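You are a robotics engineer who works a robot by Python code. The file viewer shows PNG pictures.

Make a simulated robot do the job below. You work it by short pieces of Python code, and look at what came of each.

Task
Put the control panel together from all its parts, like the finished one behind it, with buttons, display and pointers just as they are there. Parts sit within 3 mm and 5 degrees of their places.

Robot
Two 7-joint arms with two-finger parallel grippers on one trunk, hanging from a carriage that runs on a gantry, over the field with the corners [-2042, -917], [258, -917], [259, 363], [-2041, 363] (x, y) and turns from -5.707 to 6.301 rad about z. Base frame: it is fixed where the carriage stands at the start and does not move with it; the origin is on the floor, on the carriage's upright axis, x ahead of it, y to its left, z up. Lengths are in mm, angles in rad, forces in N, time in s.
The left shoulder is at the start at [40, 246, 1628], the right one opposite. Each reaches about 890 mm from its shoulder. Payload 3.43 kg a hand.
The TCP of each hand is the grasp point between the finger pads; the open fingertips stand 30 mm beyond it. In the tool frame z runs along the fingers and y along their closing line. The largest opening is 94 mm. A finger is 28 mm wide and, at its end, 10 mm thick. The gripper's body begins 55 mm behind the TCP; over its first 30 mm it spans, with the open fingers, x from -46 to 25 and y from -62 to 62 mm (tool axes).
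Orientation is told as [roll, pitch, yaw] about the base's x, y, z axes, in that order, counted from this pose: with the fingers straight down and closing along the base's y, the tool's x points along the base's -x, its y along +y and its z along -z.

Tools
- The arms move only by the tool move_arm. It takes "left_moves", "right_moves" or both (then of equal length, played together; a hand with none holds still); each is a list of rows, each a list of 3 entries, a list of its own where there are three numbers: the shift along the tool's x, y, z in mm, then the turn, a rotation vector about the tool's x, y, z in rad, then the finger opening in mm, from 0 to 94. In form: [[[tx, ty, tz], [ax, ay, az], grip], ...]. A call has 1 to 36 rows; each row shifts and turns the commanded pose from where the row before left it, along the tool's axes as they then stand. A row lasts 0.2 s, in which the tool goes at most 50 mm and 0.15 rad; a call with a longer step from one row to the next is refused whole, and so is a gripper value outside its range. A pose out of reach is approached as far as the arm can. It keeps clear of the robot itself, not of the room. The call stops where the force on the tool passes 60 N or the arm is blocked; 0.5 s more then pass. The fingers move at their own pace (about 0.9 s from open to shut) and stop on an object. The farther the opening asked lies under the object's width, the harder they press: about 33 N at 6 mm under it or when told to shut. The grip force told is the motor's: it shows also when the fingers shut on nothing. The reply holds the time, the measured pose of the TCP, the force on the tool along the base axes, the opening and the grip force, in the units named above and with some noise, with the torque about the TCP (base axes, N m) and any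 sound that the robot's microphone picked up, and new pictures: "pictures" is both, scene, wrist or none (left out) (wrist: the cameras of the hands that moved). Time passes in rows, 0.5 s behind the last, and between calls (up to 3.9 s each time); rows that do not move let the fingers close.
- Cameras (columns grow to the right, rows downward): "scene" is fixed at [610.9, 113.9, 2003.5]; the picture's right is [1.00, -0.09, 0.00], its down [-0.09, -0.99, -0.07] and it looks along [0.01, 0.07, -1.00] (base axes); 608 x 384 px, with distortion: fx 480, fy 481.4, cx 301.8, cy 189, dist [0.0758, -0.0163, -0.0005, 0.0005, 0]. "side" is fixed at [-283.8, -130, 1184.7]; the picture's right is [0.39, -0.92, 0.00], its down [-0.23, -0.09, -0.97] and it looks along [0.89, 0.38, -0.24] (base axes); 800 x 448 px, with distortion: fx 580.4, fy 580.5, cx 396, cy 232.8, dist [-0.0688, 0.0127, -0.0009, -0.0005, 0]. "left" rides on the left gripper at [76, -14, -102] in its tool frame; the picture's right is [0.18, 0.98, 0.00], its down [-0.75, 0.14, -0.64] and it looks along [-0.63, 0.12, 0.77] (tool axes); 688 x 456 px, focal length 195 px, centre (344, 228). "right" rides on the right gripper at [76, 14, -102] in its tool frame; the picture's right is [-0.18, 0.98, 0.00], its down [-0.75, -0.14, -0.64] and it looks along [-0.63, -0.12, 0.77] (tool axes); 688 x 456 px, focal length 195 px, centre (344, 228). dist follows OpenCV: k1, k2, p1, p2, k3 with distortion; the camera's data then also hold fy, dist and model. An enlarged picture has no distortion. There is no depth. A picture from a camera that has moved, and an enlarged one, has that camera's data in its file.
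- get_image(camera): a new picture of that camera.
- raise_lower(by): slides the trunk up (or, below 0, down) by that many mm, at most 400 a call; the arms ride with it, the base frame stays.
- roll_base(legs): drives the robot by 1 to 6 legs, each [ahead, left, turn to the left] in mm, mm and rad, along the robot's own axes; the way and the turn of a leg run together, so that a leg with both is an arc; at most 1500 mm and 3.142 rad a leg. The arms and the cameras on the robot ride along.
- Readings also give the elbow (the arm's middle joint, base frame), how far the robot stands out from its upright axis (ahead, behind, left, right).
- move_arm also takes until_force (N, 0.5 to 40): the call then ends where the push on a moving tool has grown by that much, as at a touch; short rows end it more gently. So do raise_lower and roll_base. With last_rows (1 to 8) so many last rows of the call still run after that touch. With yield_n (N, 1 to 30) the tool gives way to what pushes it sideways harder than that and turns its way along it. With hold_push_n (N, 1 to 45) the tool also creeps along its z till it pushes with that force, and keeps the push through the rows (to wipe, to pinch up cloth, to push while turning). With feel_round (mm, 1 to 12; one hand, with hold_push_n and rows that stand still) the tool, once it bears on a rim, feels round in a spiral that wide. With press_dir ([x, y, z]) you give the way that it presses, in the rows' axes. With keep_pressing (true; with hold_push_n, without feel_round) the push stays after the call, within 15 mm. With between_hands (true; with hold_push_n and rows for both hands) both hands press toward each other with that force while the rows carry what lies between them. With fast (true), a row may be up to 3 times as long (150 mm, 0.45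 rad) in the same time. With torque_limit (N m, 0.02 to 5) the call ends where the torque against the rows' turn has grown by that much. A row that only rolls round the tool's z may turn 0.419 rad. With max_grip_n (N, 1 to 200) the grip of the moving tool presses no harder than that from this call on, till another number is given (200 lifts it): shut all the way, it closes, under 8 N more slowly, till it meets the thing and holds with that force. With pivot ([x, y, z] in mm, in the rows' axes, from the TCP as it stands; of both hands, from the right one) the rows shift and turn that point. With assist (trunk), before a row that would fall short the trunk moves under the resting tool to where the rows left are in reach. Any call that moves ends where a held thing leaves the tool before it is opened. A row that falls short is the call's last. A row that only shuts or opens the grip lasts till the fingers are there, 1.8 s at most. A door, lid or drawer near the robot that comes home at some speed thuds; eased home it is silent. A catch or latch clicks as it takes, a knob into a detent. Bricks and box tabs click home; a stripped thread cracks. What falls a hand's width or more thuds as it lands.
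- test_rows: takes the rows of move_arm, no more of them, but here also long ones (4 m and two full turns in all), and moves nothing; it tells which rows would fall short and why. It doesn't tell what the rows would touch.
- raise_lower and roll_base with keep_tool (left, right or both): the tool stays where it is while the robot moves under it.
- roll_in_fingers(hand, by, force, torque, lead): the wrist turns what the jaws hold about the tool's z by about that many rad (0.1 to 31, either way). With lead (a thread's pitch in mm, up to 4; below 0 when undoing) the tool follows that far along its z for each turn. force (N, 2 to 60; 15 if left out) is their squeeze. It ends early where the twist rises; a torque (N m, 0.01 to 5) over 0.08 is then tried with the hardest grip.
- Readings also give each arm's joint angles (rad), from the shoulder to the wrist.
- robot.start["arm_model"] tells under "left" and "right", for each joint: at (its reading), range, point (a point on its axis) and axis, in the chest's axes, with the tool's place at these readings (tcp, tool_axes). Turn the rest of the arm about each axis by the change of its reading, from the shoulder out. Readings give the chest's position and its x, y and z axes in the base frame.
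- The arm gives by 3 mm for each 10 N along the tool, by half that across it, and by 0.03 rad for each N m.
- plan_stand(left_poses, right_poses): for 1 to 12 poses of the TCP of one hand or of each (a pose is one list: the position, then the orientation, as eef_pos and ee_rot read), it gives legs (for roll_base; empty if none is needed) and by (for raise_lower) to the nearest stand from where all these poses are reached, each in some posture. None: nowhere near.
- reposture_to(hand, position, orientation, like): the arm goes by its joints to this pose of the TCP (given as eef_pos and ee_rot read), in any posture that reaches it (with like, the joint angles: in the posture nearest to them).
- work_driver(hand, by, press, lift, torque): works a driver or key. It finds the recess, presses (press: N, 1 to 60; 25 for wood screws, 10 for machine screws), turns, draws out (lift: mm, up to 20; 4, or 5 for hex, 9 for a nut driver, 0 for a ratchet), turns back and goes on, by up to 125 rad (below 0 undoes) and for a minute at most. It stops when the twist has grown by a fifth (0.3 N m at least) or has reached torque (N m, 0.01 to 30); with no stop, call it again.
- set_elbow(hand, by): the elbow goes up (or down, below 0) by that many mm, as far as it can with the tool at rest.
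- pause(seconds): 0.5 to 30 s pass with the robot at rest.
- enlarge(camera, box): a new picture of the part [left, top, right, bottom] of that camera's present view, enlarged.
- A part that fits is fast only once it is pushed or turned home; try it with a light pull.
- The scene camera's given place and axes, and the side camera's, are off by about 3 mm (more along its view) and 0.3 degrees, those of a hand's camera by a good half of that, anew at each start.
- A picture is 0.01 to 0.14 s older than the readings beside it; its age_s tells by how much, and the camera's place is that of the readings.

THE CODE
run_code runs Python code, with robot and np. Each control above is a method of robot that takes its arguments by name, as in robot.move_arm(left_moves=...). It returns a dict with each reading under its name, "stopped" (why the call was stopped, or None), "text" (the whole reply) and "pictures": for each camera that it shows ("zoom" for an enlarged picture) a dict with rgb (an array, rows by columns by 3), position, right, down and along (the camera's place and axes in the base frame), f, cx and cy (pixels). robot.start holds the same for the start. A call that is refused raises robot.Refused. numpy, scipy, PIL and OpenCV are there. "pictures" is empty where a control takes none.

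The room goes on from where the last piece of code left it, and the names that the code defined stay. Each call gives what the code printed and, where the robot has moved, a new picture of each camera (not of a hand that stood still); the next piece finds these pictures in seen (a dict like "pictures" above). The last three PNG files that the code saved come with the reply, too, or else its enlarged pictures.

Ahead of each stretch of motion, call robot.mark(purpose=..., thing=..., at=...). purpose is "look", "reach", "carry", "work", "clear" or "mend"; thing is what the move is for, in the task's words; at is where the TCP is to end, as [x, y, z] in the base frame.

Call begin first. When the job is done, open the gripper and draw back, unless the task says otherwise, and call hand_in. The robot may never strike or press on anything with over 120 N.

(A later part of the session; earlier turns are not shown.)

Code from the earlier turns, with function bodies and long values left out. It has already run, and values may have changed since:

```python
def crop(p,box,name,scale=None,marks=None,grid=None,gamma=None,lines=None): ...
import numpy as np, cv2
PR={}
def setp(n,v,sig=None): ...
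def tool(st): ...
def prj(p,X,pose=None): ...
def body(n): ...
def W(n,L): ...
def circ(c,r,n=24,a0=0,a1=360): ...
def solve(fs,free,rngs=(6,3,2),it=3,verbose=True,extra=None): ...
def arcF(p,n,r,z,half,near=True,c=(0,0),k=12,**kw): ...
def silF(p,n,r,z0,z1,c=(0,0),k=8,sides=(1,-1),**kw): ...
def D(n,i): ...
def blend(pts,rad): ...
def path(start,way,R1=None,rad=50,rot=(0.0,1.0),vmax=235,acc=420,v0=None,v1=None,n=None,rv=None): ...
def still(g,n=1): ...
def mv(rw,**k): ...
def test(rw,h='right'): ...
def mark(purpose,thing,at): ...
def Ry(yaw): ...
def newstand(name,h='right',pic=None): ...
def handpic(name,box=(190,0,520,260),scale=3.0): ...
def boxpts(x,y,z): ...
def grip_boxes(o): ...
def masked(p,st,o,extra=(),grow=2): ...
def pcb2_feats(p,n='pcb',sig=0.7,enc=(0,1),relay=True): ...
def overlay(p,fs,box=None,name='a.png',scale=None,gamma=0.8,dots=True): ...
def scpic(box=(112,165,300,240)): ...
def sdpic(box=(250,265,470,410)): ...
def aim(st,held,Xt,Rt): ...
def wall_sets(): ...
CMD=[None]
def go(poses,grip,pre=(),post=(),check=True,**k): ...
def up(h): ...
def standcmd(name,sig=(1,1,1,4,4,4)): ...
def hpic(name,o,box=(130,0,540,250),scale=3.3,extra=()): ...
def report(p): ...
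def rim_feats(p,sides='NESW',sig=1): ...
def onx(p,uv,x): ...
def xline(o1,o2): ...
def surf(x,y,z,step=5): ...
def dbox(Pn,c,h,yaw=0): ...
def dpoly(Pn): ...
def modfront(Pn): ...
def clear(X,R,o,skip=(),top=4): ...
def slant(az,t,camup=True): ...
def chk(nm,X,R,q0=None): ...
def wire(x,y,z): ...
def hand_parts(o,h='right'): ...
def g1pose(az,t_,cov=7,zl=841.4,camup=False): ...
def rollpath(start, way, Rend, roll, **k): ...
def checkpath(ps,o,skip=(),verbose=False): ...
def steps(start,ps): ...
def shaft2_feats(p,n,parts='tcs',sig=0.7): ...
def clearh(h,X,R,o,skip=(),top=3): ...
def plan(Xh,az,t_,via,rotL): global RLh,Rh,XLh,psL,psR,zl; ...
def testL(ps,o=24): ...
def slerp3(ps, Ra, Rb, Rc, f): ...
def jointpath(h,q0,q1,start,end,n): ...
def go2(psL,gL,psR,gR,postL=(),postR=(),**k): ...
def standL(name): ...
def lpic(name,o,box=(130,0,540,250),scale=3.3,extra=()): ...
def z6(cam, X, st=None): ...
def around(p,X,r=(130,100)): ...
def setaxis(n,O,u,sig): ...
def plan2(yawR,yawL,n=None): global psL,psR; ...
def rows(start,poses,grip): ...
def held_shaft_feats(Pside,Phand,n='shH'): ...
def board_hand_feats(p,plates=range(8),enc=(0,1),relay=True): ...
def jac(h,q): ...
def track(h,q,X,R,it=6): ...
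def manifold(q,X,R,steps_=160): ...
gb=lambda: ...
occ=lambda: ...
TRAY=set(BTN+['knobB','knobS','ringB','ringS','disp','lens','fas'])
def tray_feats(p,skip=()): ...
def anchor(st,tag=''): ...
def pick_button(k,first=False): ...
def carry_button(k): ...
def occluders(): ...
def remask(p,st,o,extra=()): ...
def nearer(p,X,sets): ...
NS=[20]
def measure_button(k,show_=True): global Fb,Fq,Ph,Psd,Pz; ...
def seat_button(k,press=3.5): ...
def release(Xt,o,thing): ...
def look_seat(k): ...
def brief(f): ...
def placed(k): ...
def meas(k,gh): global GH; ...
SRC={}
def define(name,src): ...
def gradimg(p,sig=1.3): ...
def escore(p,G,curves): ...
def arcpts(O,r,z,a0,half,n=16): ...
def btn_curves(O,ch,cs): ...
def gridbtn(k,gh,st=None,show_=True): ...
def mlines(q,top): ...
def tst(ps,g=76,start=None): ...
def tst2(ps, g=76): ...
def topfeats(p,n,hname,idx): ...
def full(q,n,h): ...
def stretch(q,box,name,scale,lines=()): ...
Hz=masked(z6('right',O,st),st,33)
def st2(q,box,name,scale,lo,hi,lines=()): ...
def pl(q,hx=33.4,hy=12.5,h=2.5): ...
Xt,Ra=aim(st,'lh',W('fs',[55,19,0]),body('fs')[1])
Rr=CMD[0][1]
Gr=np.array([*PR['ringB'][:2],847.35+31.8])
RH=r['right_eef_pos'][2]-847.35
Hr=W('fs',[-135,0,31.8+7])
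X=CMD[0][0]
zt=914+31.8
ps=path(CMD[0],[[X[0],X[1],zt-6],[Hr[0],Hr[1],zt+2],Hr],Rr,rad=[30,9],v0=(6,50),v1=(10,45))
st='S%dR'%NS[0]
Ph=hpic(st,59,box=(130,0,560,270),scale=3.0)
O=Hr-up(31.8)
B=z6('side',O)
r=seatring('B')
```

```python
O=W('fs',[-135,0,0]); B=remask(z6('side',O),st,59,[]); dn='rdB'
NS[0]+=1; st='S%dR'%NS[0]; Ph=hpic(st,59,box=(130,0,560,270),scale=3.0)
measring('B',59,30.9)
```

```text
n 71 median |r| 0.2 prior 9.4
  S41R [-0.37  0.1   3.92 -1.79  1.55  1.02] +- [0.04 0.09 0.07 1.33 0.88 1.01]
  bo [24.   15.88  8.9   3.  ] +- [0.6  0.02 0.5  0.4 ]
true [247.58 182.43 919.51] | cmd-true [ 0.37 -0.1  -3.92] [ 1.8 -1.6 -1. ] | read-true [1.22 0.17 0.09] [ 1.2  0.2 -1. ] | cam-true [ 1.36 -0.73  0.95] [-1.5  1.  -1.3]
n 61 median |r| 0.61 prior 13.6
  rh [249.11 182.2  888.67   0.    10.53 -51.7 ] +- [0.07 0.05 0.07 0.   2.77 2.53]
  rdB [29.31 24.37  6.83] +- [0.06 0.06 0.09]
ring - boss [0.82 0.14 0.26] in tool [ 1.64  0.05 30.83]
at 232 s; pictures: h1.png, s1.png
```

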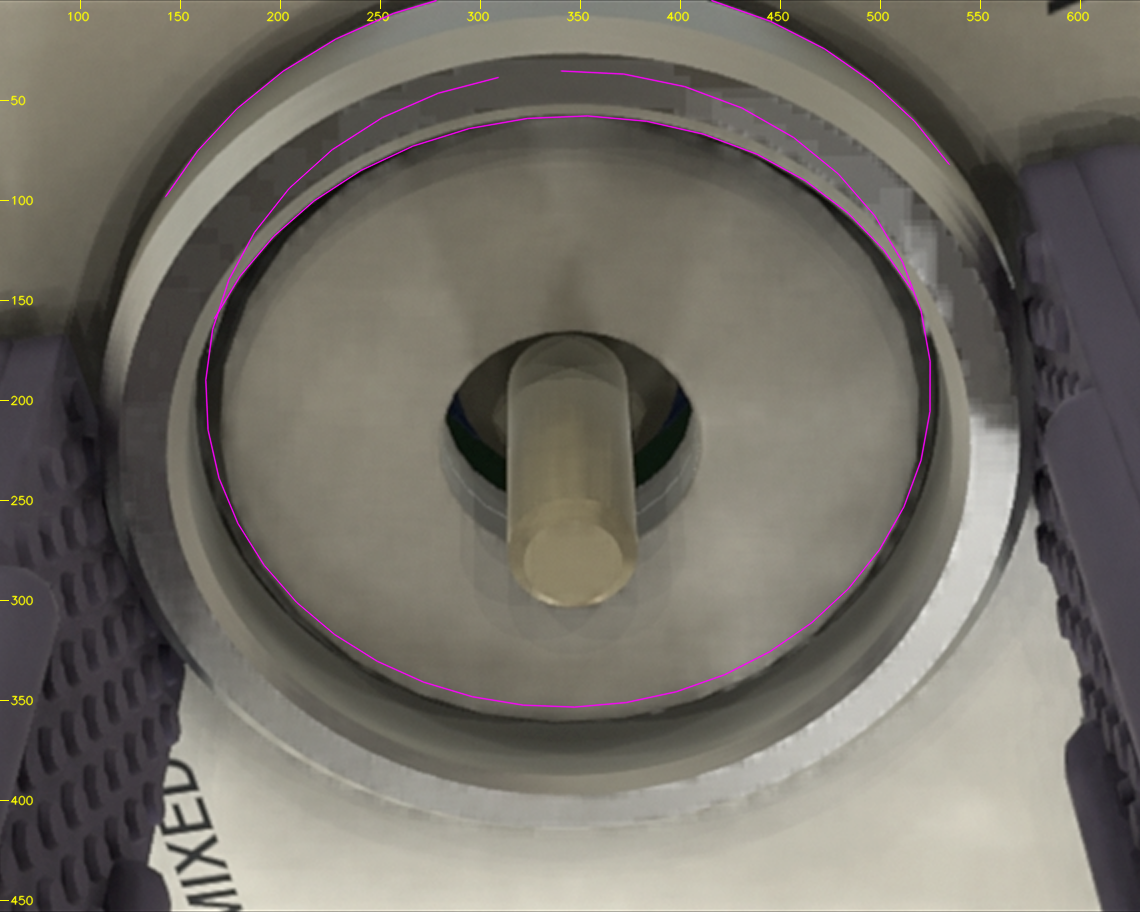

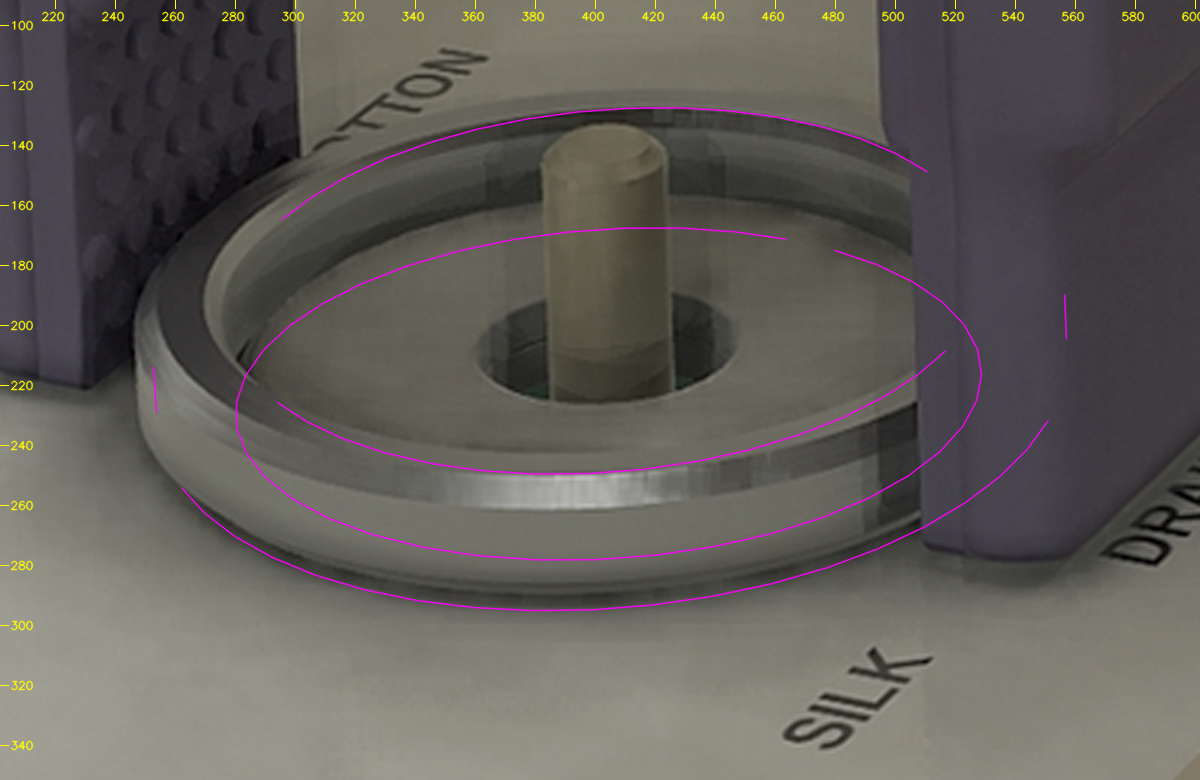

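```python
PR['rdB']=np.array([29.85,24.61,6.98])
Xn=np.array([247.95,182.33,919.5]); Rc=CMD[0][1]
mark('work','big ring',Xn+up(7))
r=go([(Xn,Rc),(Xn+up(4),Rc),(Xn+up(10),Rc),(Xn+up(10.5),Rc)],[65,65,65,46],post=still(46),check=False)
r=go([(Xn+up(h),Rc) for h in (8.5,6.5,4.5,2.5,1.2)],46,until_force=22,check=False)
print(r['right_eef_pos'],r['right_ft_force'],r['right_moment'],r['right_opening'])
O=W('fs',[-135,0,0]); B=z6('side',O); dn='rdB'
crop(B,around(B,O,(200,130)),'s1.png',scale=3,gamma=0.8,lines=[prj(B,circ(O,PR[dn][0],48)),prj(B,circ(O+up(7),PR[dn][1],48))])
```

```text
t 233.9 stop None | R [247.8, 182.7, 930.3] [0.005, -0.004, -3.136] F [-0.4, -0.2, -0.7] M [-0.03, -0.02, -0.02] open 46.0 0.0
    ["right joints allow a turn about the tool's z of: [0.175, -2.967]"]
   rows 5 reading-cmd [-0.15  0.37  0.3 ] [-0.56  1.74 -0.01] elbow [533.6, -40.7, 1085.2] chest z 1420.5
t 235.1 stop None | R [247.5, 182.4, 927.7] [-0.001, -0.001, -3.136] F [2.7, -2.2, 17.1] M [0.04, -0.16, -0.06] open 45.6 0.1
    ["right joints allow a turn about the tool's z of: [4.363, -2.967]"]
   rows 5 reading-cmd [-0.45  0.07  7.  ] [ 5.46 -1.23 -0.02] elbow [533.4, -35.7, 1083.6] chest z 1420.8
[247.5, 182.4, 927.7] [2.7, -2.2, 17.1] [0.04, -0.16, -0.06] 45.6
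at 235 s; pictures: scene, right, side, s1.png
```

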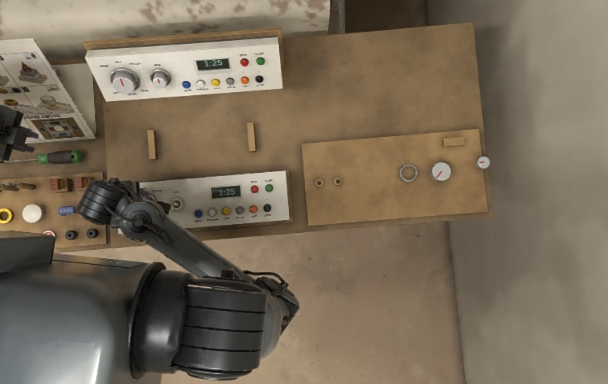

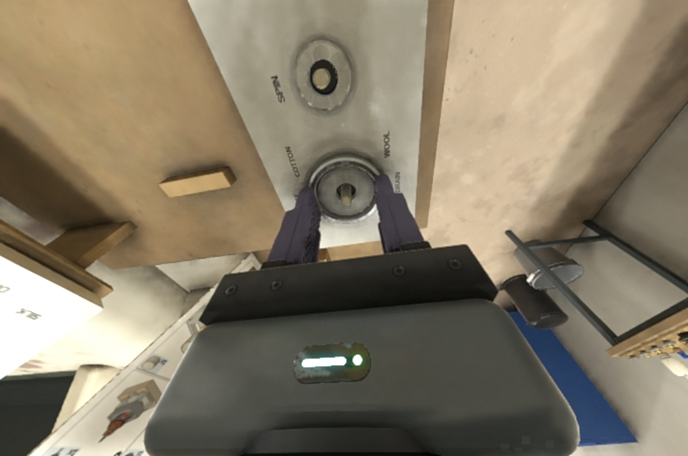

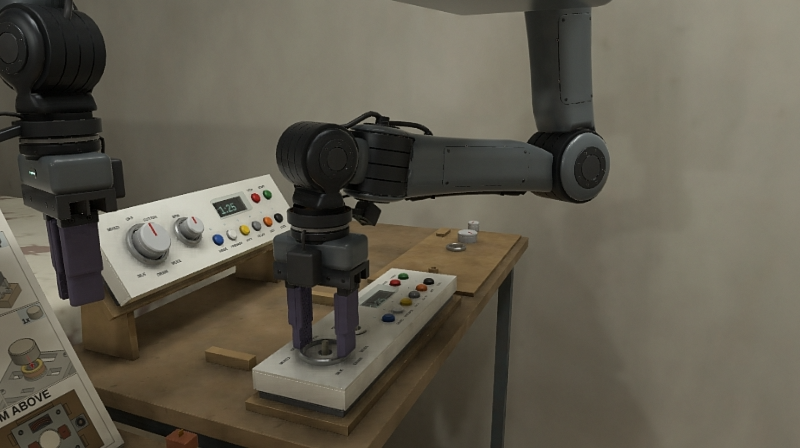

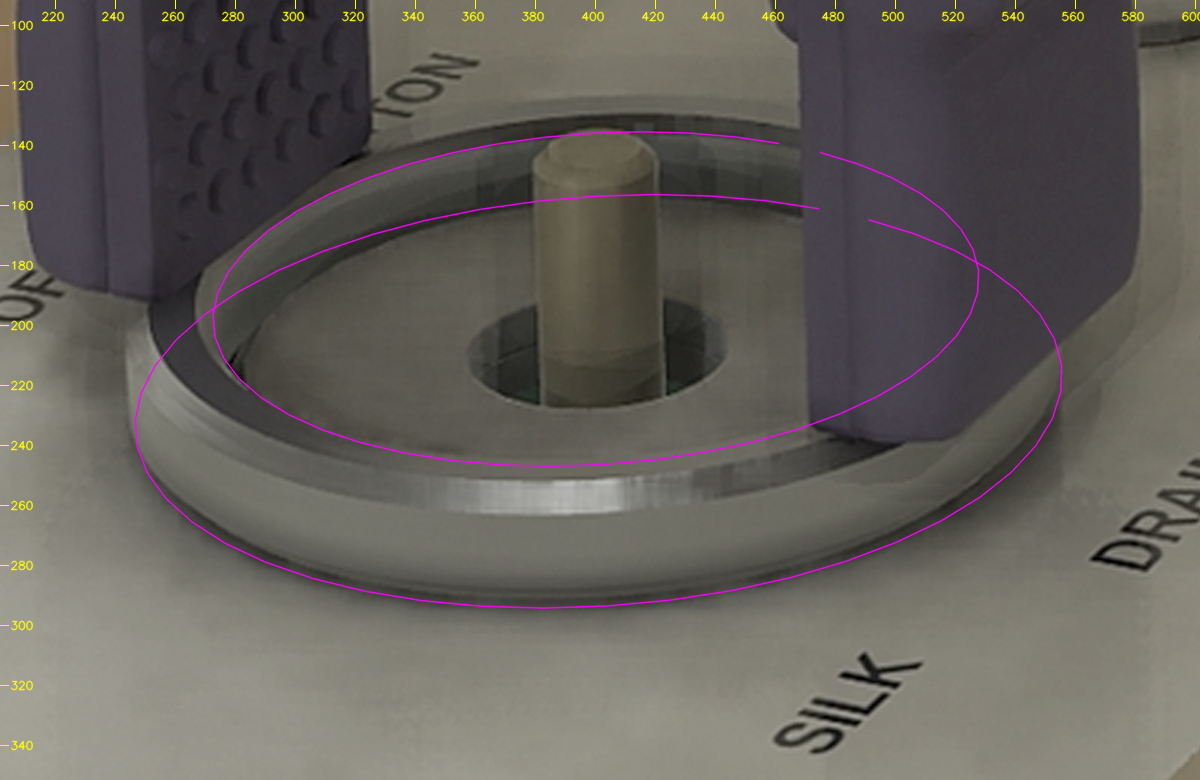

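```python
X=CMD[0][0]; mark('clear','big ring',X+up(28))
Gr=np.array([*PR['ringS'][:2],847.35+32.6]); Rr=CMD[0][1]
mark('reach','small ring',Gr)
ps=path(CMD[0],[X+up(27),Gr+up(60),Gr+up(12)],Rr,rad=[11,28],v0=(8,70),v1=(10,60))
r=go(ps,[46,46,46,57])
NS[0]+=1; st='S%dR'%NS[0]
Ph=hpic(st,57,box=(130,20,560,270),scale=3.0)
PR['rdS']=np.array([21.85,16.6,6.98])
Fq=tray_feats(Ph)
solve(Fq,[st],(14,9,5,3,2),2); report(Ph)
overlay(Ph,Fq,None,'h1.png',scale=0.9,gamma=0.8)
O=W('fs',[-100,0,0]); C=z6('scene',O); crop(C,[0,0,608,384],'c1.png',scale=2,gamma=1,lines=[prj(C,W('fs',circ([-135,0,7],24.61,48)))])
```

```text
t 239.4 stop None | R [874.0, 213.7, 890.5] [0.004, -0.004, -3.137] F [0.0, 1.1, 0.0] M [0.01, -0.05, -0.01] open 56.9 0.1
    ["right joints allow a turn about the tool's z of: [6.283, -1.571]"]
   rows 20 reading-cmd [ 0.59 -0.65 -1.45] [ 0.44  1.75 -1.01] elbow [557.4, 36.0, 1089.1] chest z 1420.4
<string>:46: RuntimeWarning: invalid value encountered in arccos
n 65 median |r| 1.32 prior 6.0
  S42R [ 0.22 -0.35 -1.58 -0.25 -0.2  -4.63] +- [0.08 0.1  0.19 1.83 1.53 1.18]
true [873.62 213.99 890.37] | cmd-true [-0.22  0.35  1.58] [0.3 0.2 4.6] | read-true [ 0.38 -0.29  0.13] [0.7 1.9 3.6] | cam-true [ 1.78 -1.01  1.54] [1.3 1.4 2.6]
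at 239 s; pictures: scene, right, side, h1.png, c1.png
```

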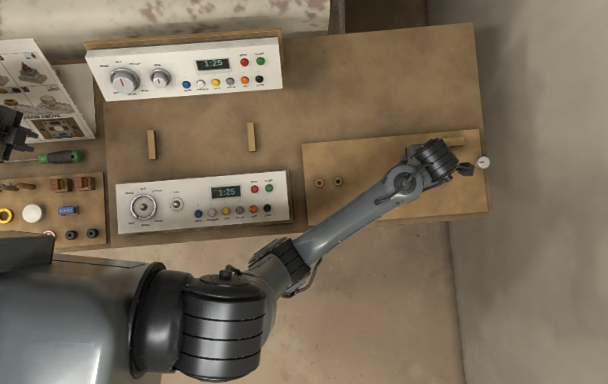

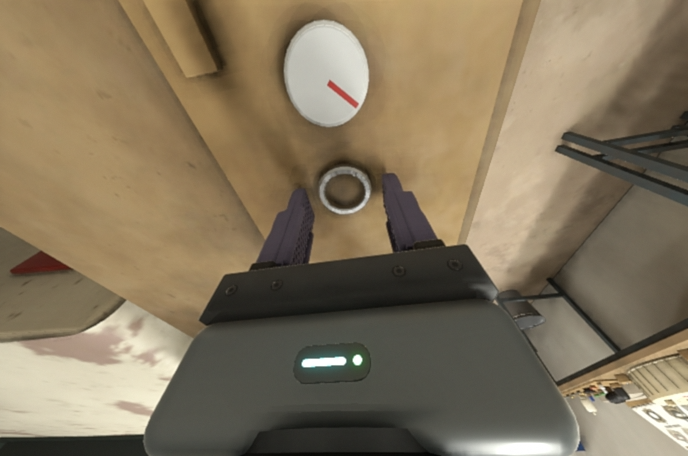

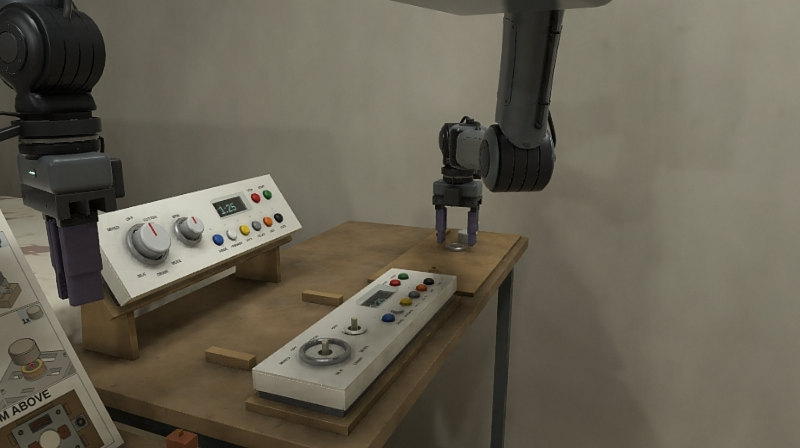

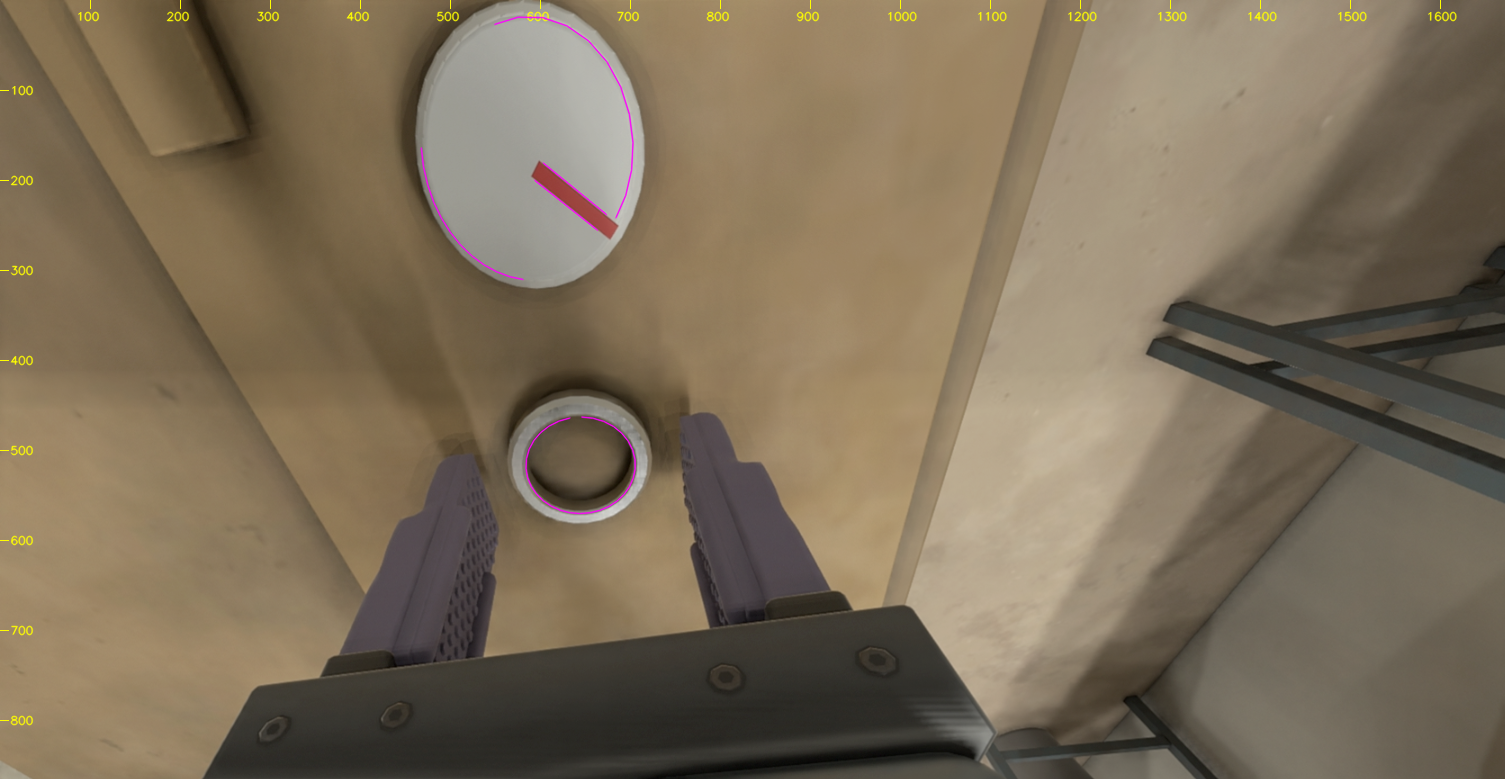

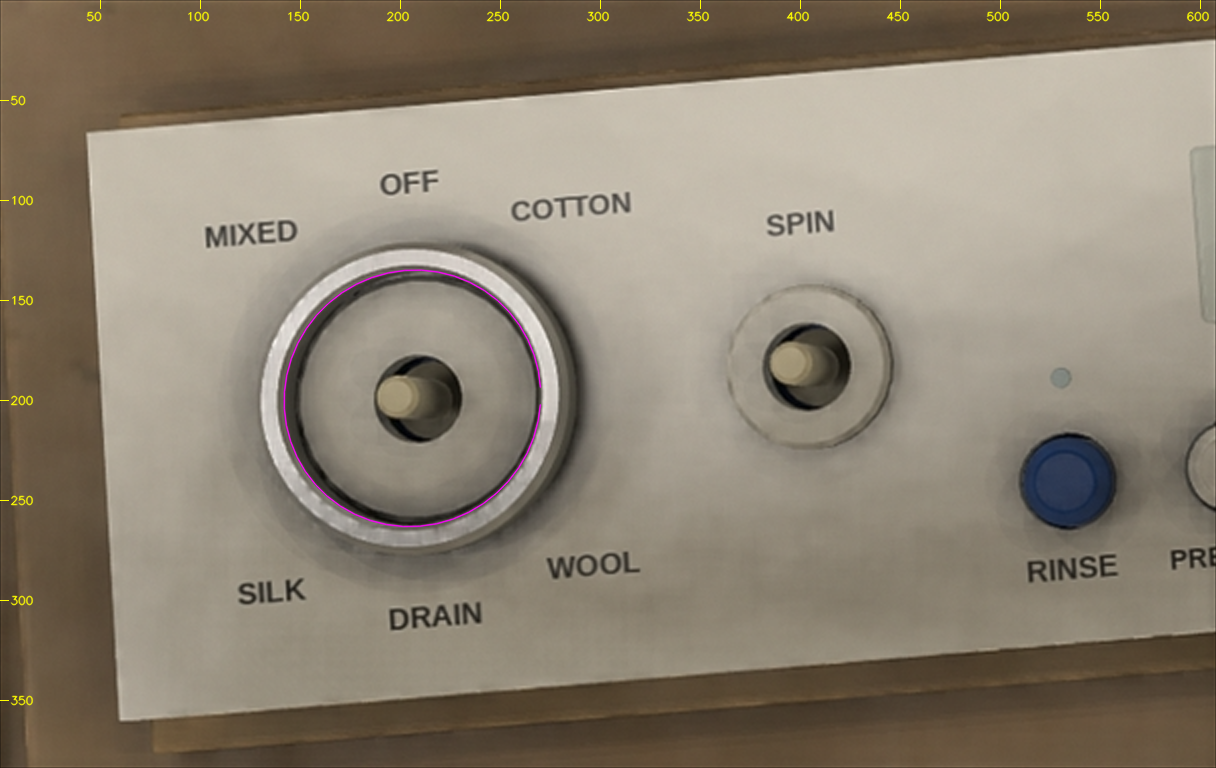

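```python
anchor(st,'ringS pick')
Gr=np.array([*PR['ringS'][:2],847.35+32.5])
r=go(path(CMD[0],[Gr],Rr,vmax=50),57,post=still(0),max_grip_n=22)
print(r['right_opening'],r['right_grasp_force'],r['right_ft_force']); assert 40<r['right_opening']<45
TRAY.discard('ringS'); RH=0.5*(32.5+r['right_eef_pos'][2]-847.35)
Hr=W('fs',[-60,0,32.5+7]); X=CMD[0][0]; mark('carry','small ring',Hr-up(7))
zt=914+32.5
ps=path(CMD[0],[[X[0],X[1],zt-6],[Hr[0],Hr[1],zt+2],Hr],Rr,rad=[30,9],v0=(6,50),v1=(10,45))
print([p[0].round(0) for p in ps[-6:]],tst2(ps,0))
r=go(ps,0)
NS[0]+=1; st='S%dR'%NS[0]
Ph=hpic(st,43,box=(130,0,560,270),scale=3.0)
define('measring',SRC['measring'].replace("setp('bo',[24.,16.,8.9,3.0],[0.6,0.6,0.5,0.4])","").replace("    solve(Fq,[st,'bo']","    else: Fq+=[f for f in arcF(Pq,'fs',9.1,0,70,c=SW[0],k=12)]\n    solve(Fq,[st,'bo']"))
measring('S',43,RH)
overlay(Fq[0].p,Fq,[200,0,1100,750],'h2.png',scale=1.2,gamma=0.9)
```

```text
t 241.3 stop None | R [873.8, 213.5, 879.9] [0.004, -0.004, -3.137] F [0.2, 0.7, -0.6] M [0.01, 0.01, 0.01] open 42.9 19.0
    ["right joints allow a turn about the tool's z of: [6.283, -1.571]"]
   rows 3 reading-cmd [ 0.39 -0.85  0.05] [ 0.44  1.75 -1.01] elbow [557.4, 36.0, 1089.1] chest z 1420.4
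42.9 19.0 [0.2, 0.7, -0.6]
[array([396., 186., 947.]), array([361., 184., 948.]), array([336., 183., 948.]), array([324., 182., 944.]), array([323., 182., 933.]), array([323., 182., 928.])] OK
t 245.5 stop None | R [325.0, 181.0, 929.3] [0.004, -0.006, -3.137] F [-0.9, -0.4, 0.4] M [0.0, 0.04, -0.01] open 42.9 18.8
    ["right joints allow a turn about the tool's z of: [4.363, -2.793]"]
   rows 19 reading-cmd [ 1.71 -1.16  1.39] [ 0.43  3.75 -1.01] elbow [561.1, -90.4, 1099.4] chest z 1420.1
n 44 median |r| 0.42 prior 7.3
  S43R [0.3  0.38 1.64 1.28 1.92 0.8 ] +- [0.08 0.11 0.14 1.64 1.6  0.92]
  bo [24.  16.   8.9  3. ] +- [0.6 0.6 0.5 0.4]
true [323.59 182.54 929.55] | cmd-true [-0.3  -0.38 -1.64] [-1.3 -1.9 -0.8] | read-true [ 1.41 -1.54 -0.25] [-0.9  1.8 -1.8] | cam-true [ 0.75 -0.65  0.93] [-1.5  1.7 -2. ]
n 71 median |r| 0.54 prior 3.2
  rh [324.21 182.42 897.6    0.     4.8  -21.26] +- [0.08 0.05 0.07 0.   3.15 3.23]
  rdS [21.6  16.7   7.07] +- [0.07 0.06 0.08]
ring - boss [0.92 0.26 9.2 ] in tool [ 0.75  0.03 31.95]
at 246 s; pictures: scene, right, side, h1.png, s1.png, h2.png
```

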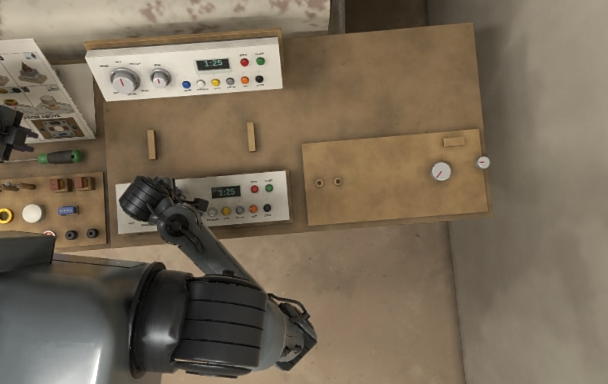

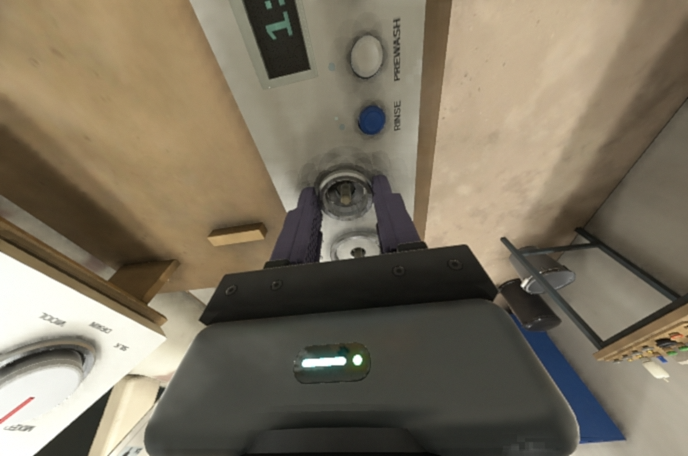

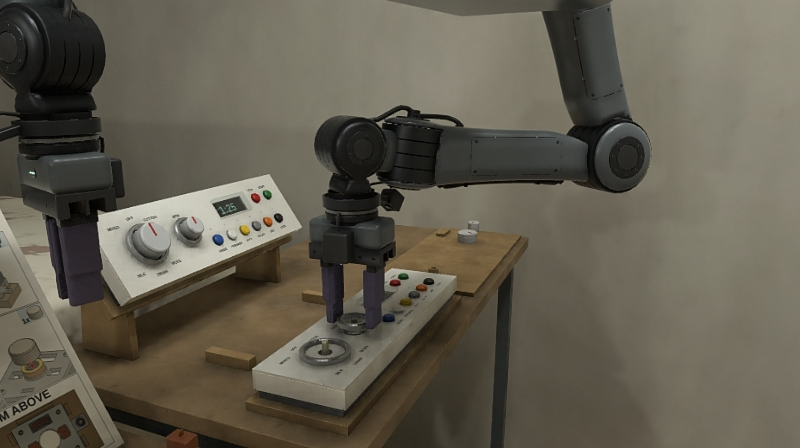

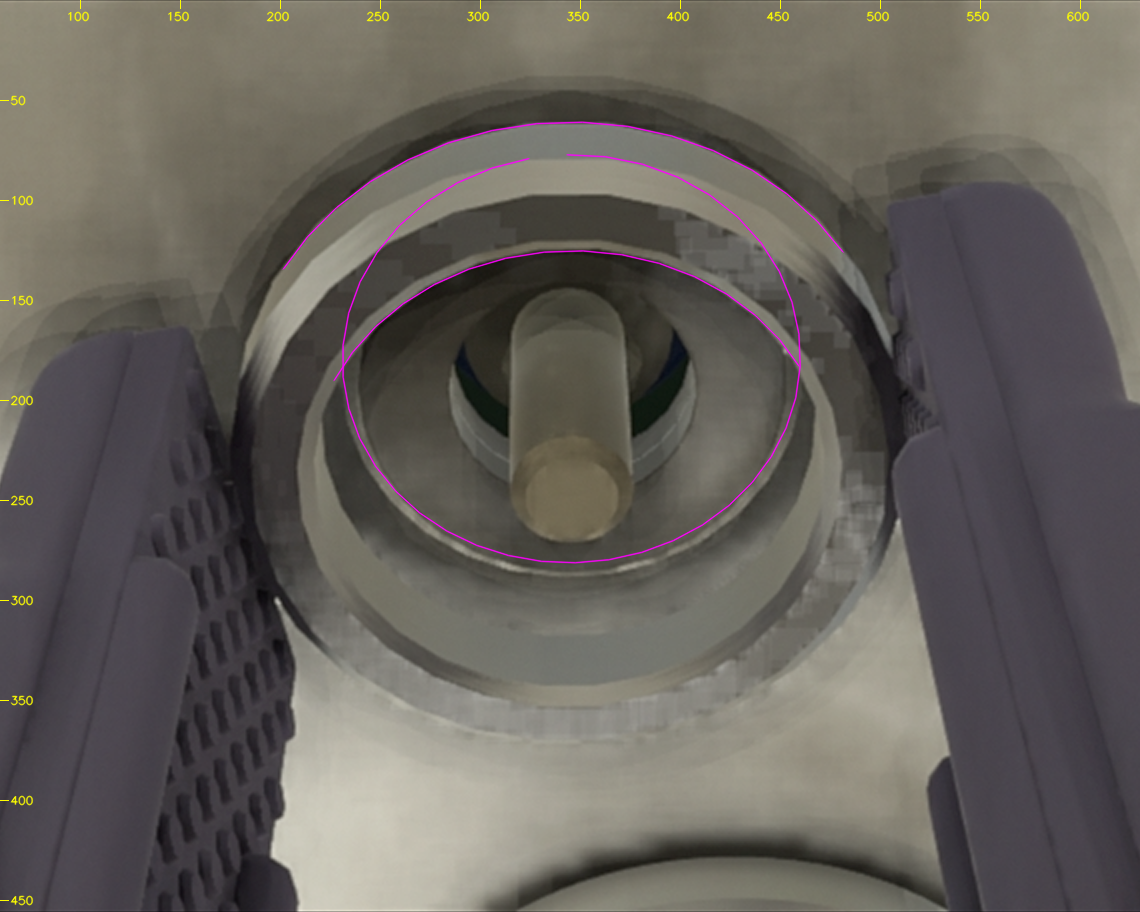

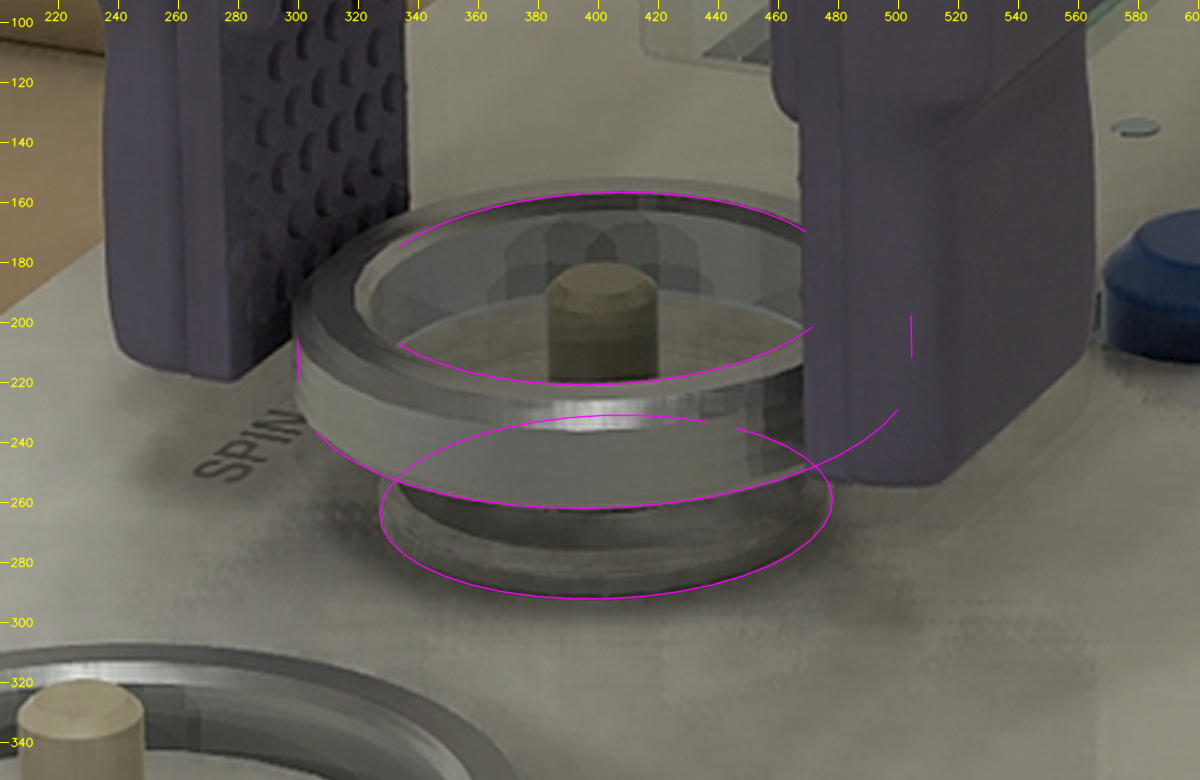

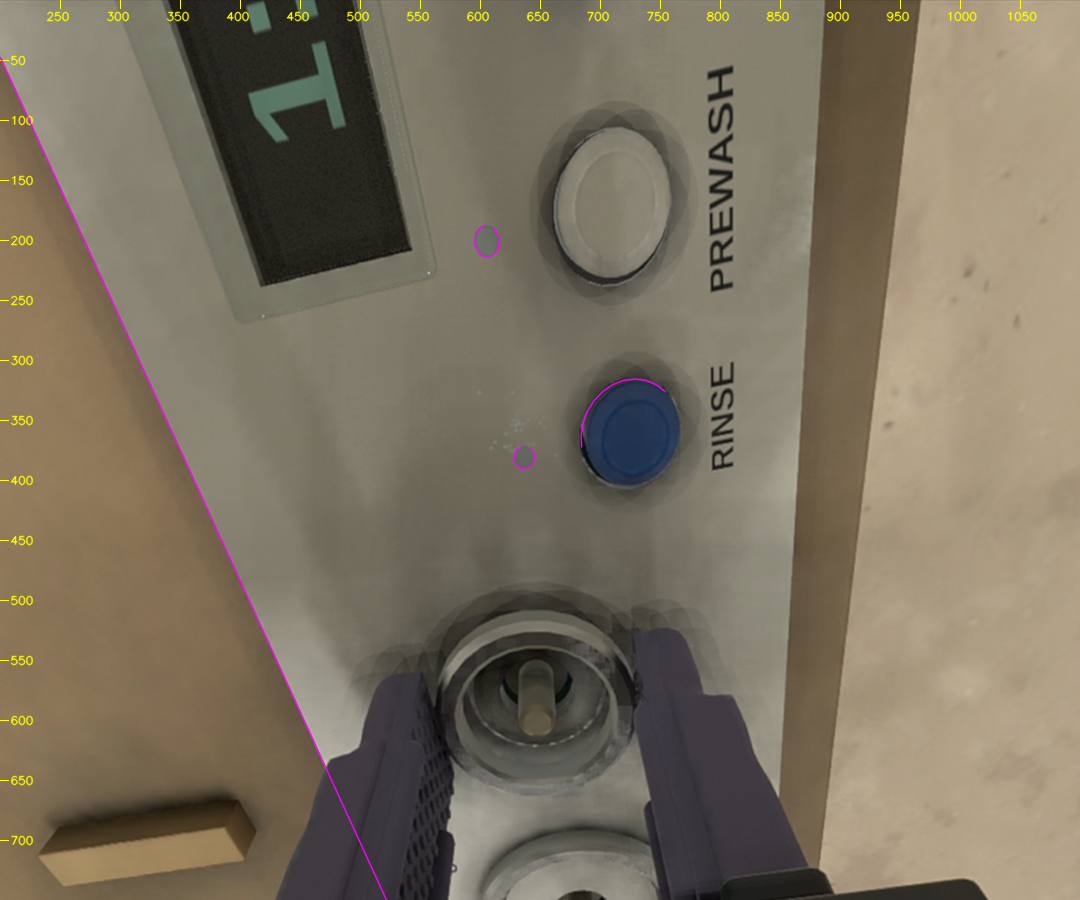

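```python
dn='rdS'; PR[dn]=np.array([21.85,16.61,6.98]); X,R=tool(st)
setp('rh',[323.9,182.5,897.5,0,0,0],[1.5,0.3,1,0.001,4,12])
Fr=(silF(B,'rh',D(dn,0),0.8,4.5,k=5,thr=1.5)+arcF(B,'rh',D(dn,0),0.1,70,k=20,thr=1.5)+arcF(B,'rh',D(dn,1),D(dn,2),60,k=16,thr=1.5)
        +arcF(Hz,'rh',D(dn,0),0.1,55,k=16,thr=1.5)+arcF(Hz,'rh',D(dn,1),D(dn,2),60,k=16,thr=1.5))
solve(Fr,['rh'],(4,3,2),2); e=body('rh')[0]-W('fs',[-60,0,0]); print('ring - boss',e,'in tool',R.T@(body('rh')[0]-X))
assert np.hypot(*e[:2])<1.3
define('seatring',SRC['seatring'].replace('-2,-3.7)','-2.4,-4.8)').replace('until_force=18','until_force=22'))
r=seatring('S')
```

```text
n 60 median |r| 0.54 prior 2.3
  rh [323.53 182.41 897.23   0.    -0.19  17.26] +- [0.08 0.04 0.06 0.   3.04 4.83]
ring - boss [0.24 0.25 8.82] in tool [ 0.07  0.03 32.33]
t 247.0 stop None | R [323.5, 182.6, 919.5] [0.004, -0.006, -3.135] F [2.0, -1.5, 12.6] M [-0.05, -0.03, 0.05] open 43.1 19.3
    ["right joints allow a turn about the tool's z of: [4.538, -2.793]"]
   rows 6 reading-cmd [0.15 0.31 3.57] [0.43 3.75 0.99] elbow [564.7, -85.6, 1098.8] chest z 1420.3
[323.35 182.29 920.73] [323.5, 182.6, 919.5] [2.0, -1.5, 12.6] [-0.05, -0.03, 0.05]
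at 247 s; pictures: scene, right, side, s1.png
```

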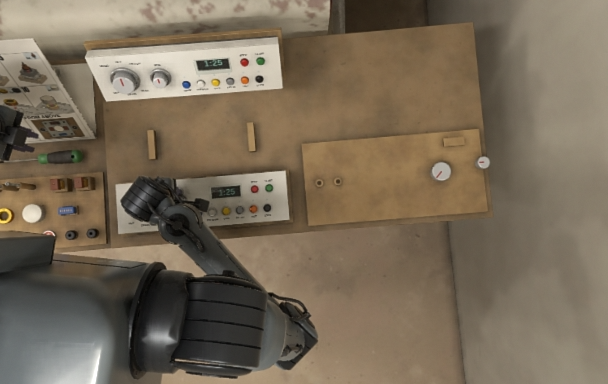

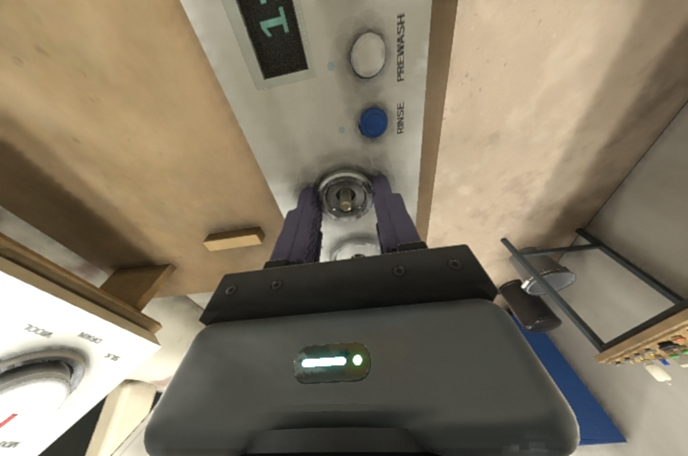

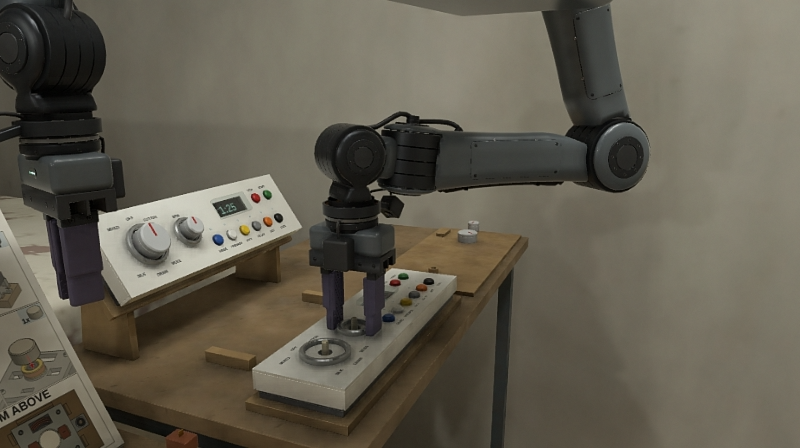

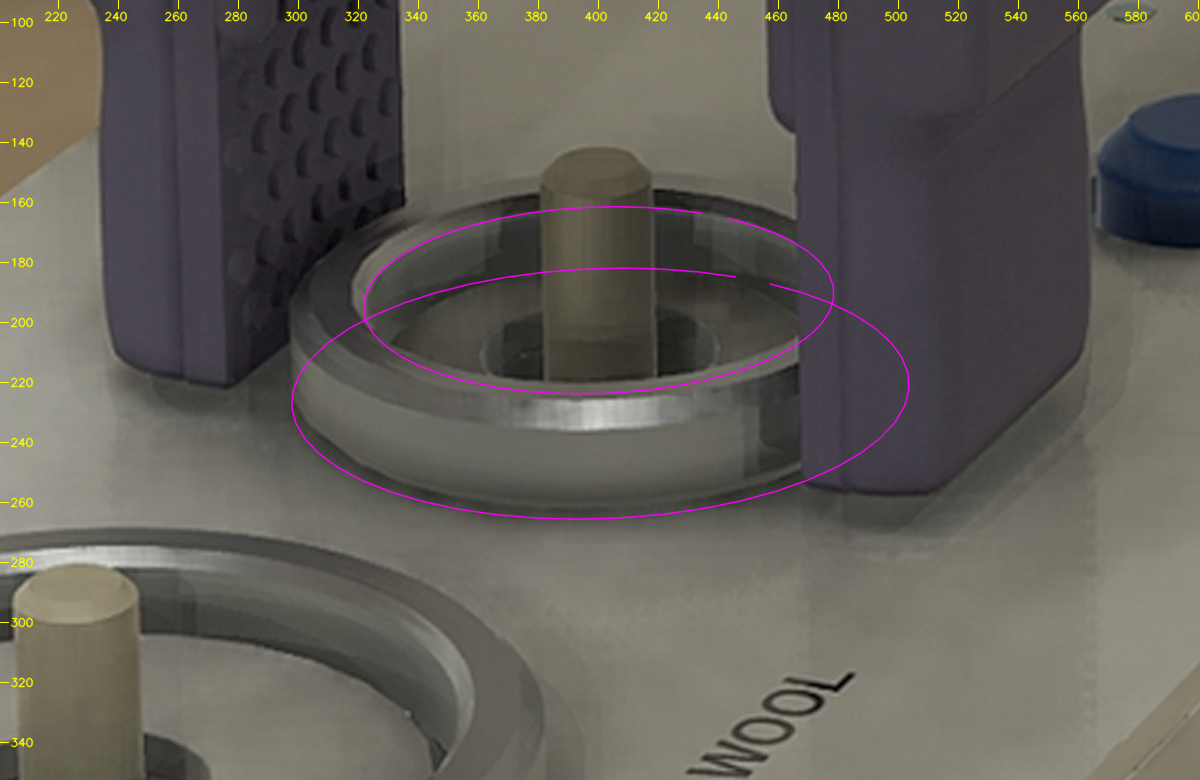

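```python
def ringlines(q,n,c,ro,ri,z0=0):
    return [prj(q,W(n,circ([*c,z0+z],r_,64))) for r_,z in((ro,0),(ro,5.5),(ro-1.5,7))]
A=z6('side',W('mod',[-115,0,0])); B2=z6('side',W('fs',[-135,0,0]))
crop(A,around(A,W('mod',[-135,0,0]),(190,150)),'s1.png',scale=3.2,gamma=0.8,lines=ringlines(A,'mod',(-135,0),29.85,24.6))
crop(B2,around(B2,W('fs',[-135,0,0]),(190,110)),'s2.png',scale=3.2,gamma=0.8,lines=ringlines(B2,'fs',(-135,0),29.85,24.6))
```

```text
at 247 s; pictures: s1.png, s2.png
```

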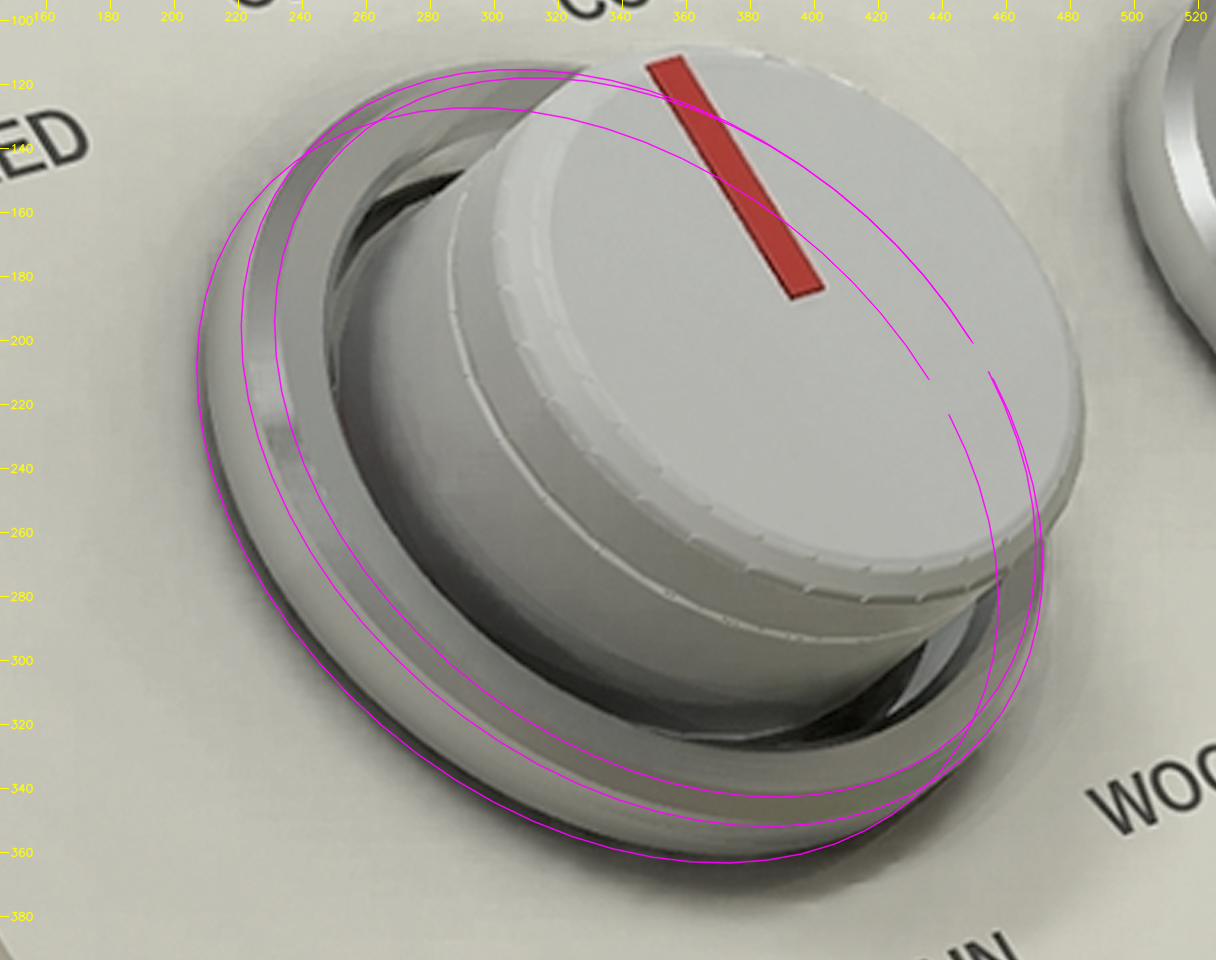

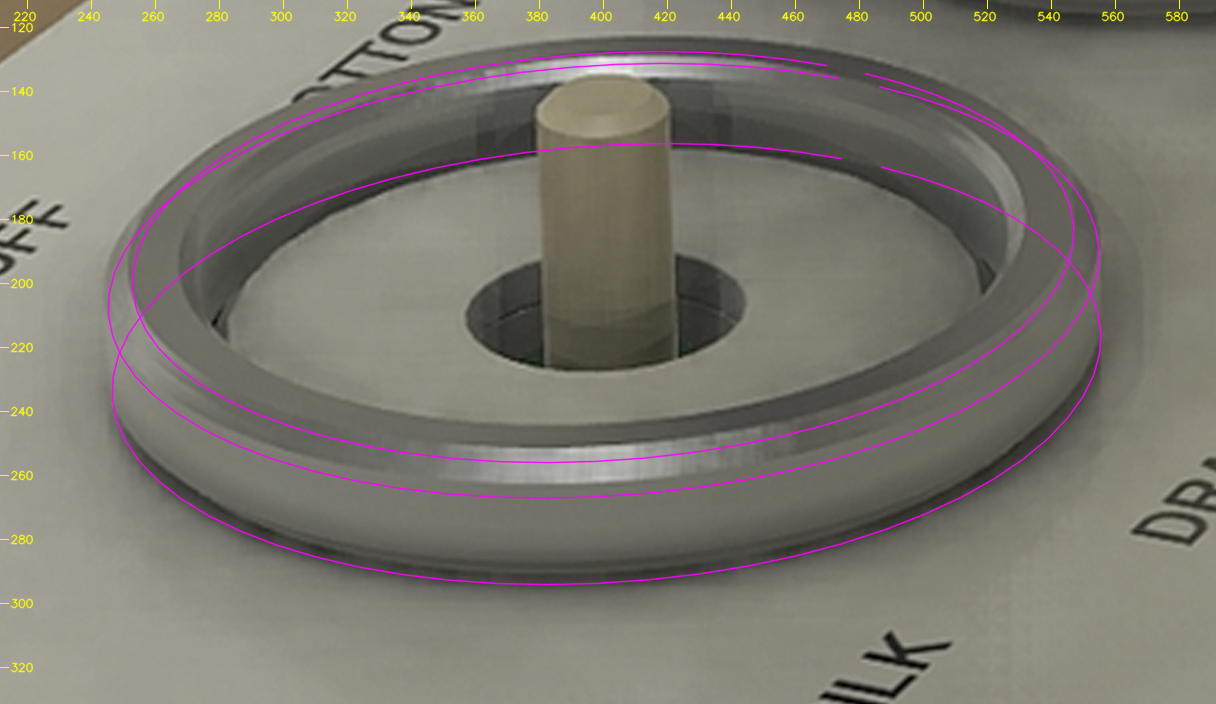

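```python
mark('work','small ring',Xt)
r=go([(CMD[0][0]+[0.3,-0.3,-2],CMD[0][1]),(CMD[0][0]+[0.5,-0.5,-4.2],CMD[0][1])],0,until_force=16,check=False)
print(r['right_eef_pos'],r['right_ft_force'])
```

```text
t 247.6 stop None | R [324.2, 181.9, 918.3] [0.0, -0.004, -3.134] F [1.6, -3.2, 22.4] M [-0.14, -0.11, -0.09] open 43.1 19.6
    ["right joints allow a turn about the tool's z of: [4.538, -2.967]"]
   rows 2 reading-cmd [0.35 0.11 6.57] [4.44 1.77 1.98] elbow [563.4, -83.2, 1098.8] chest z 1420.3
[324.2, 181.9, 918.3] [1.6, -3.2, 22.4]
at 248 s; pictures: scene, side
```

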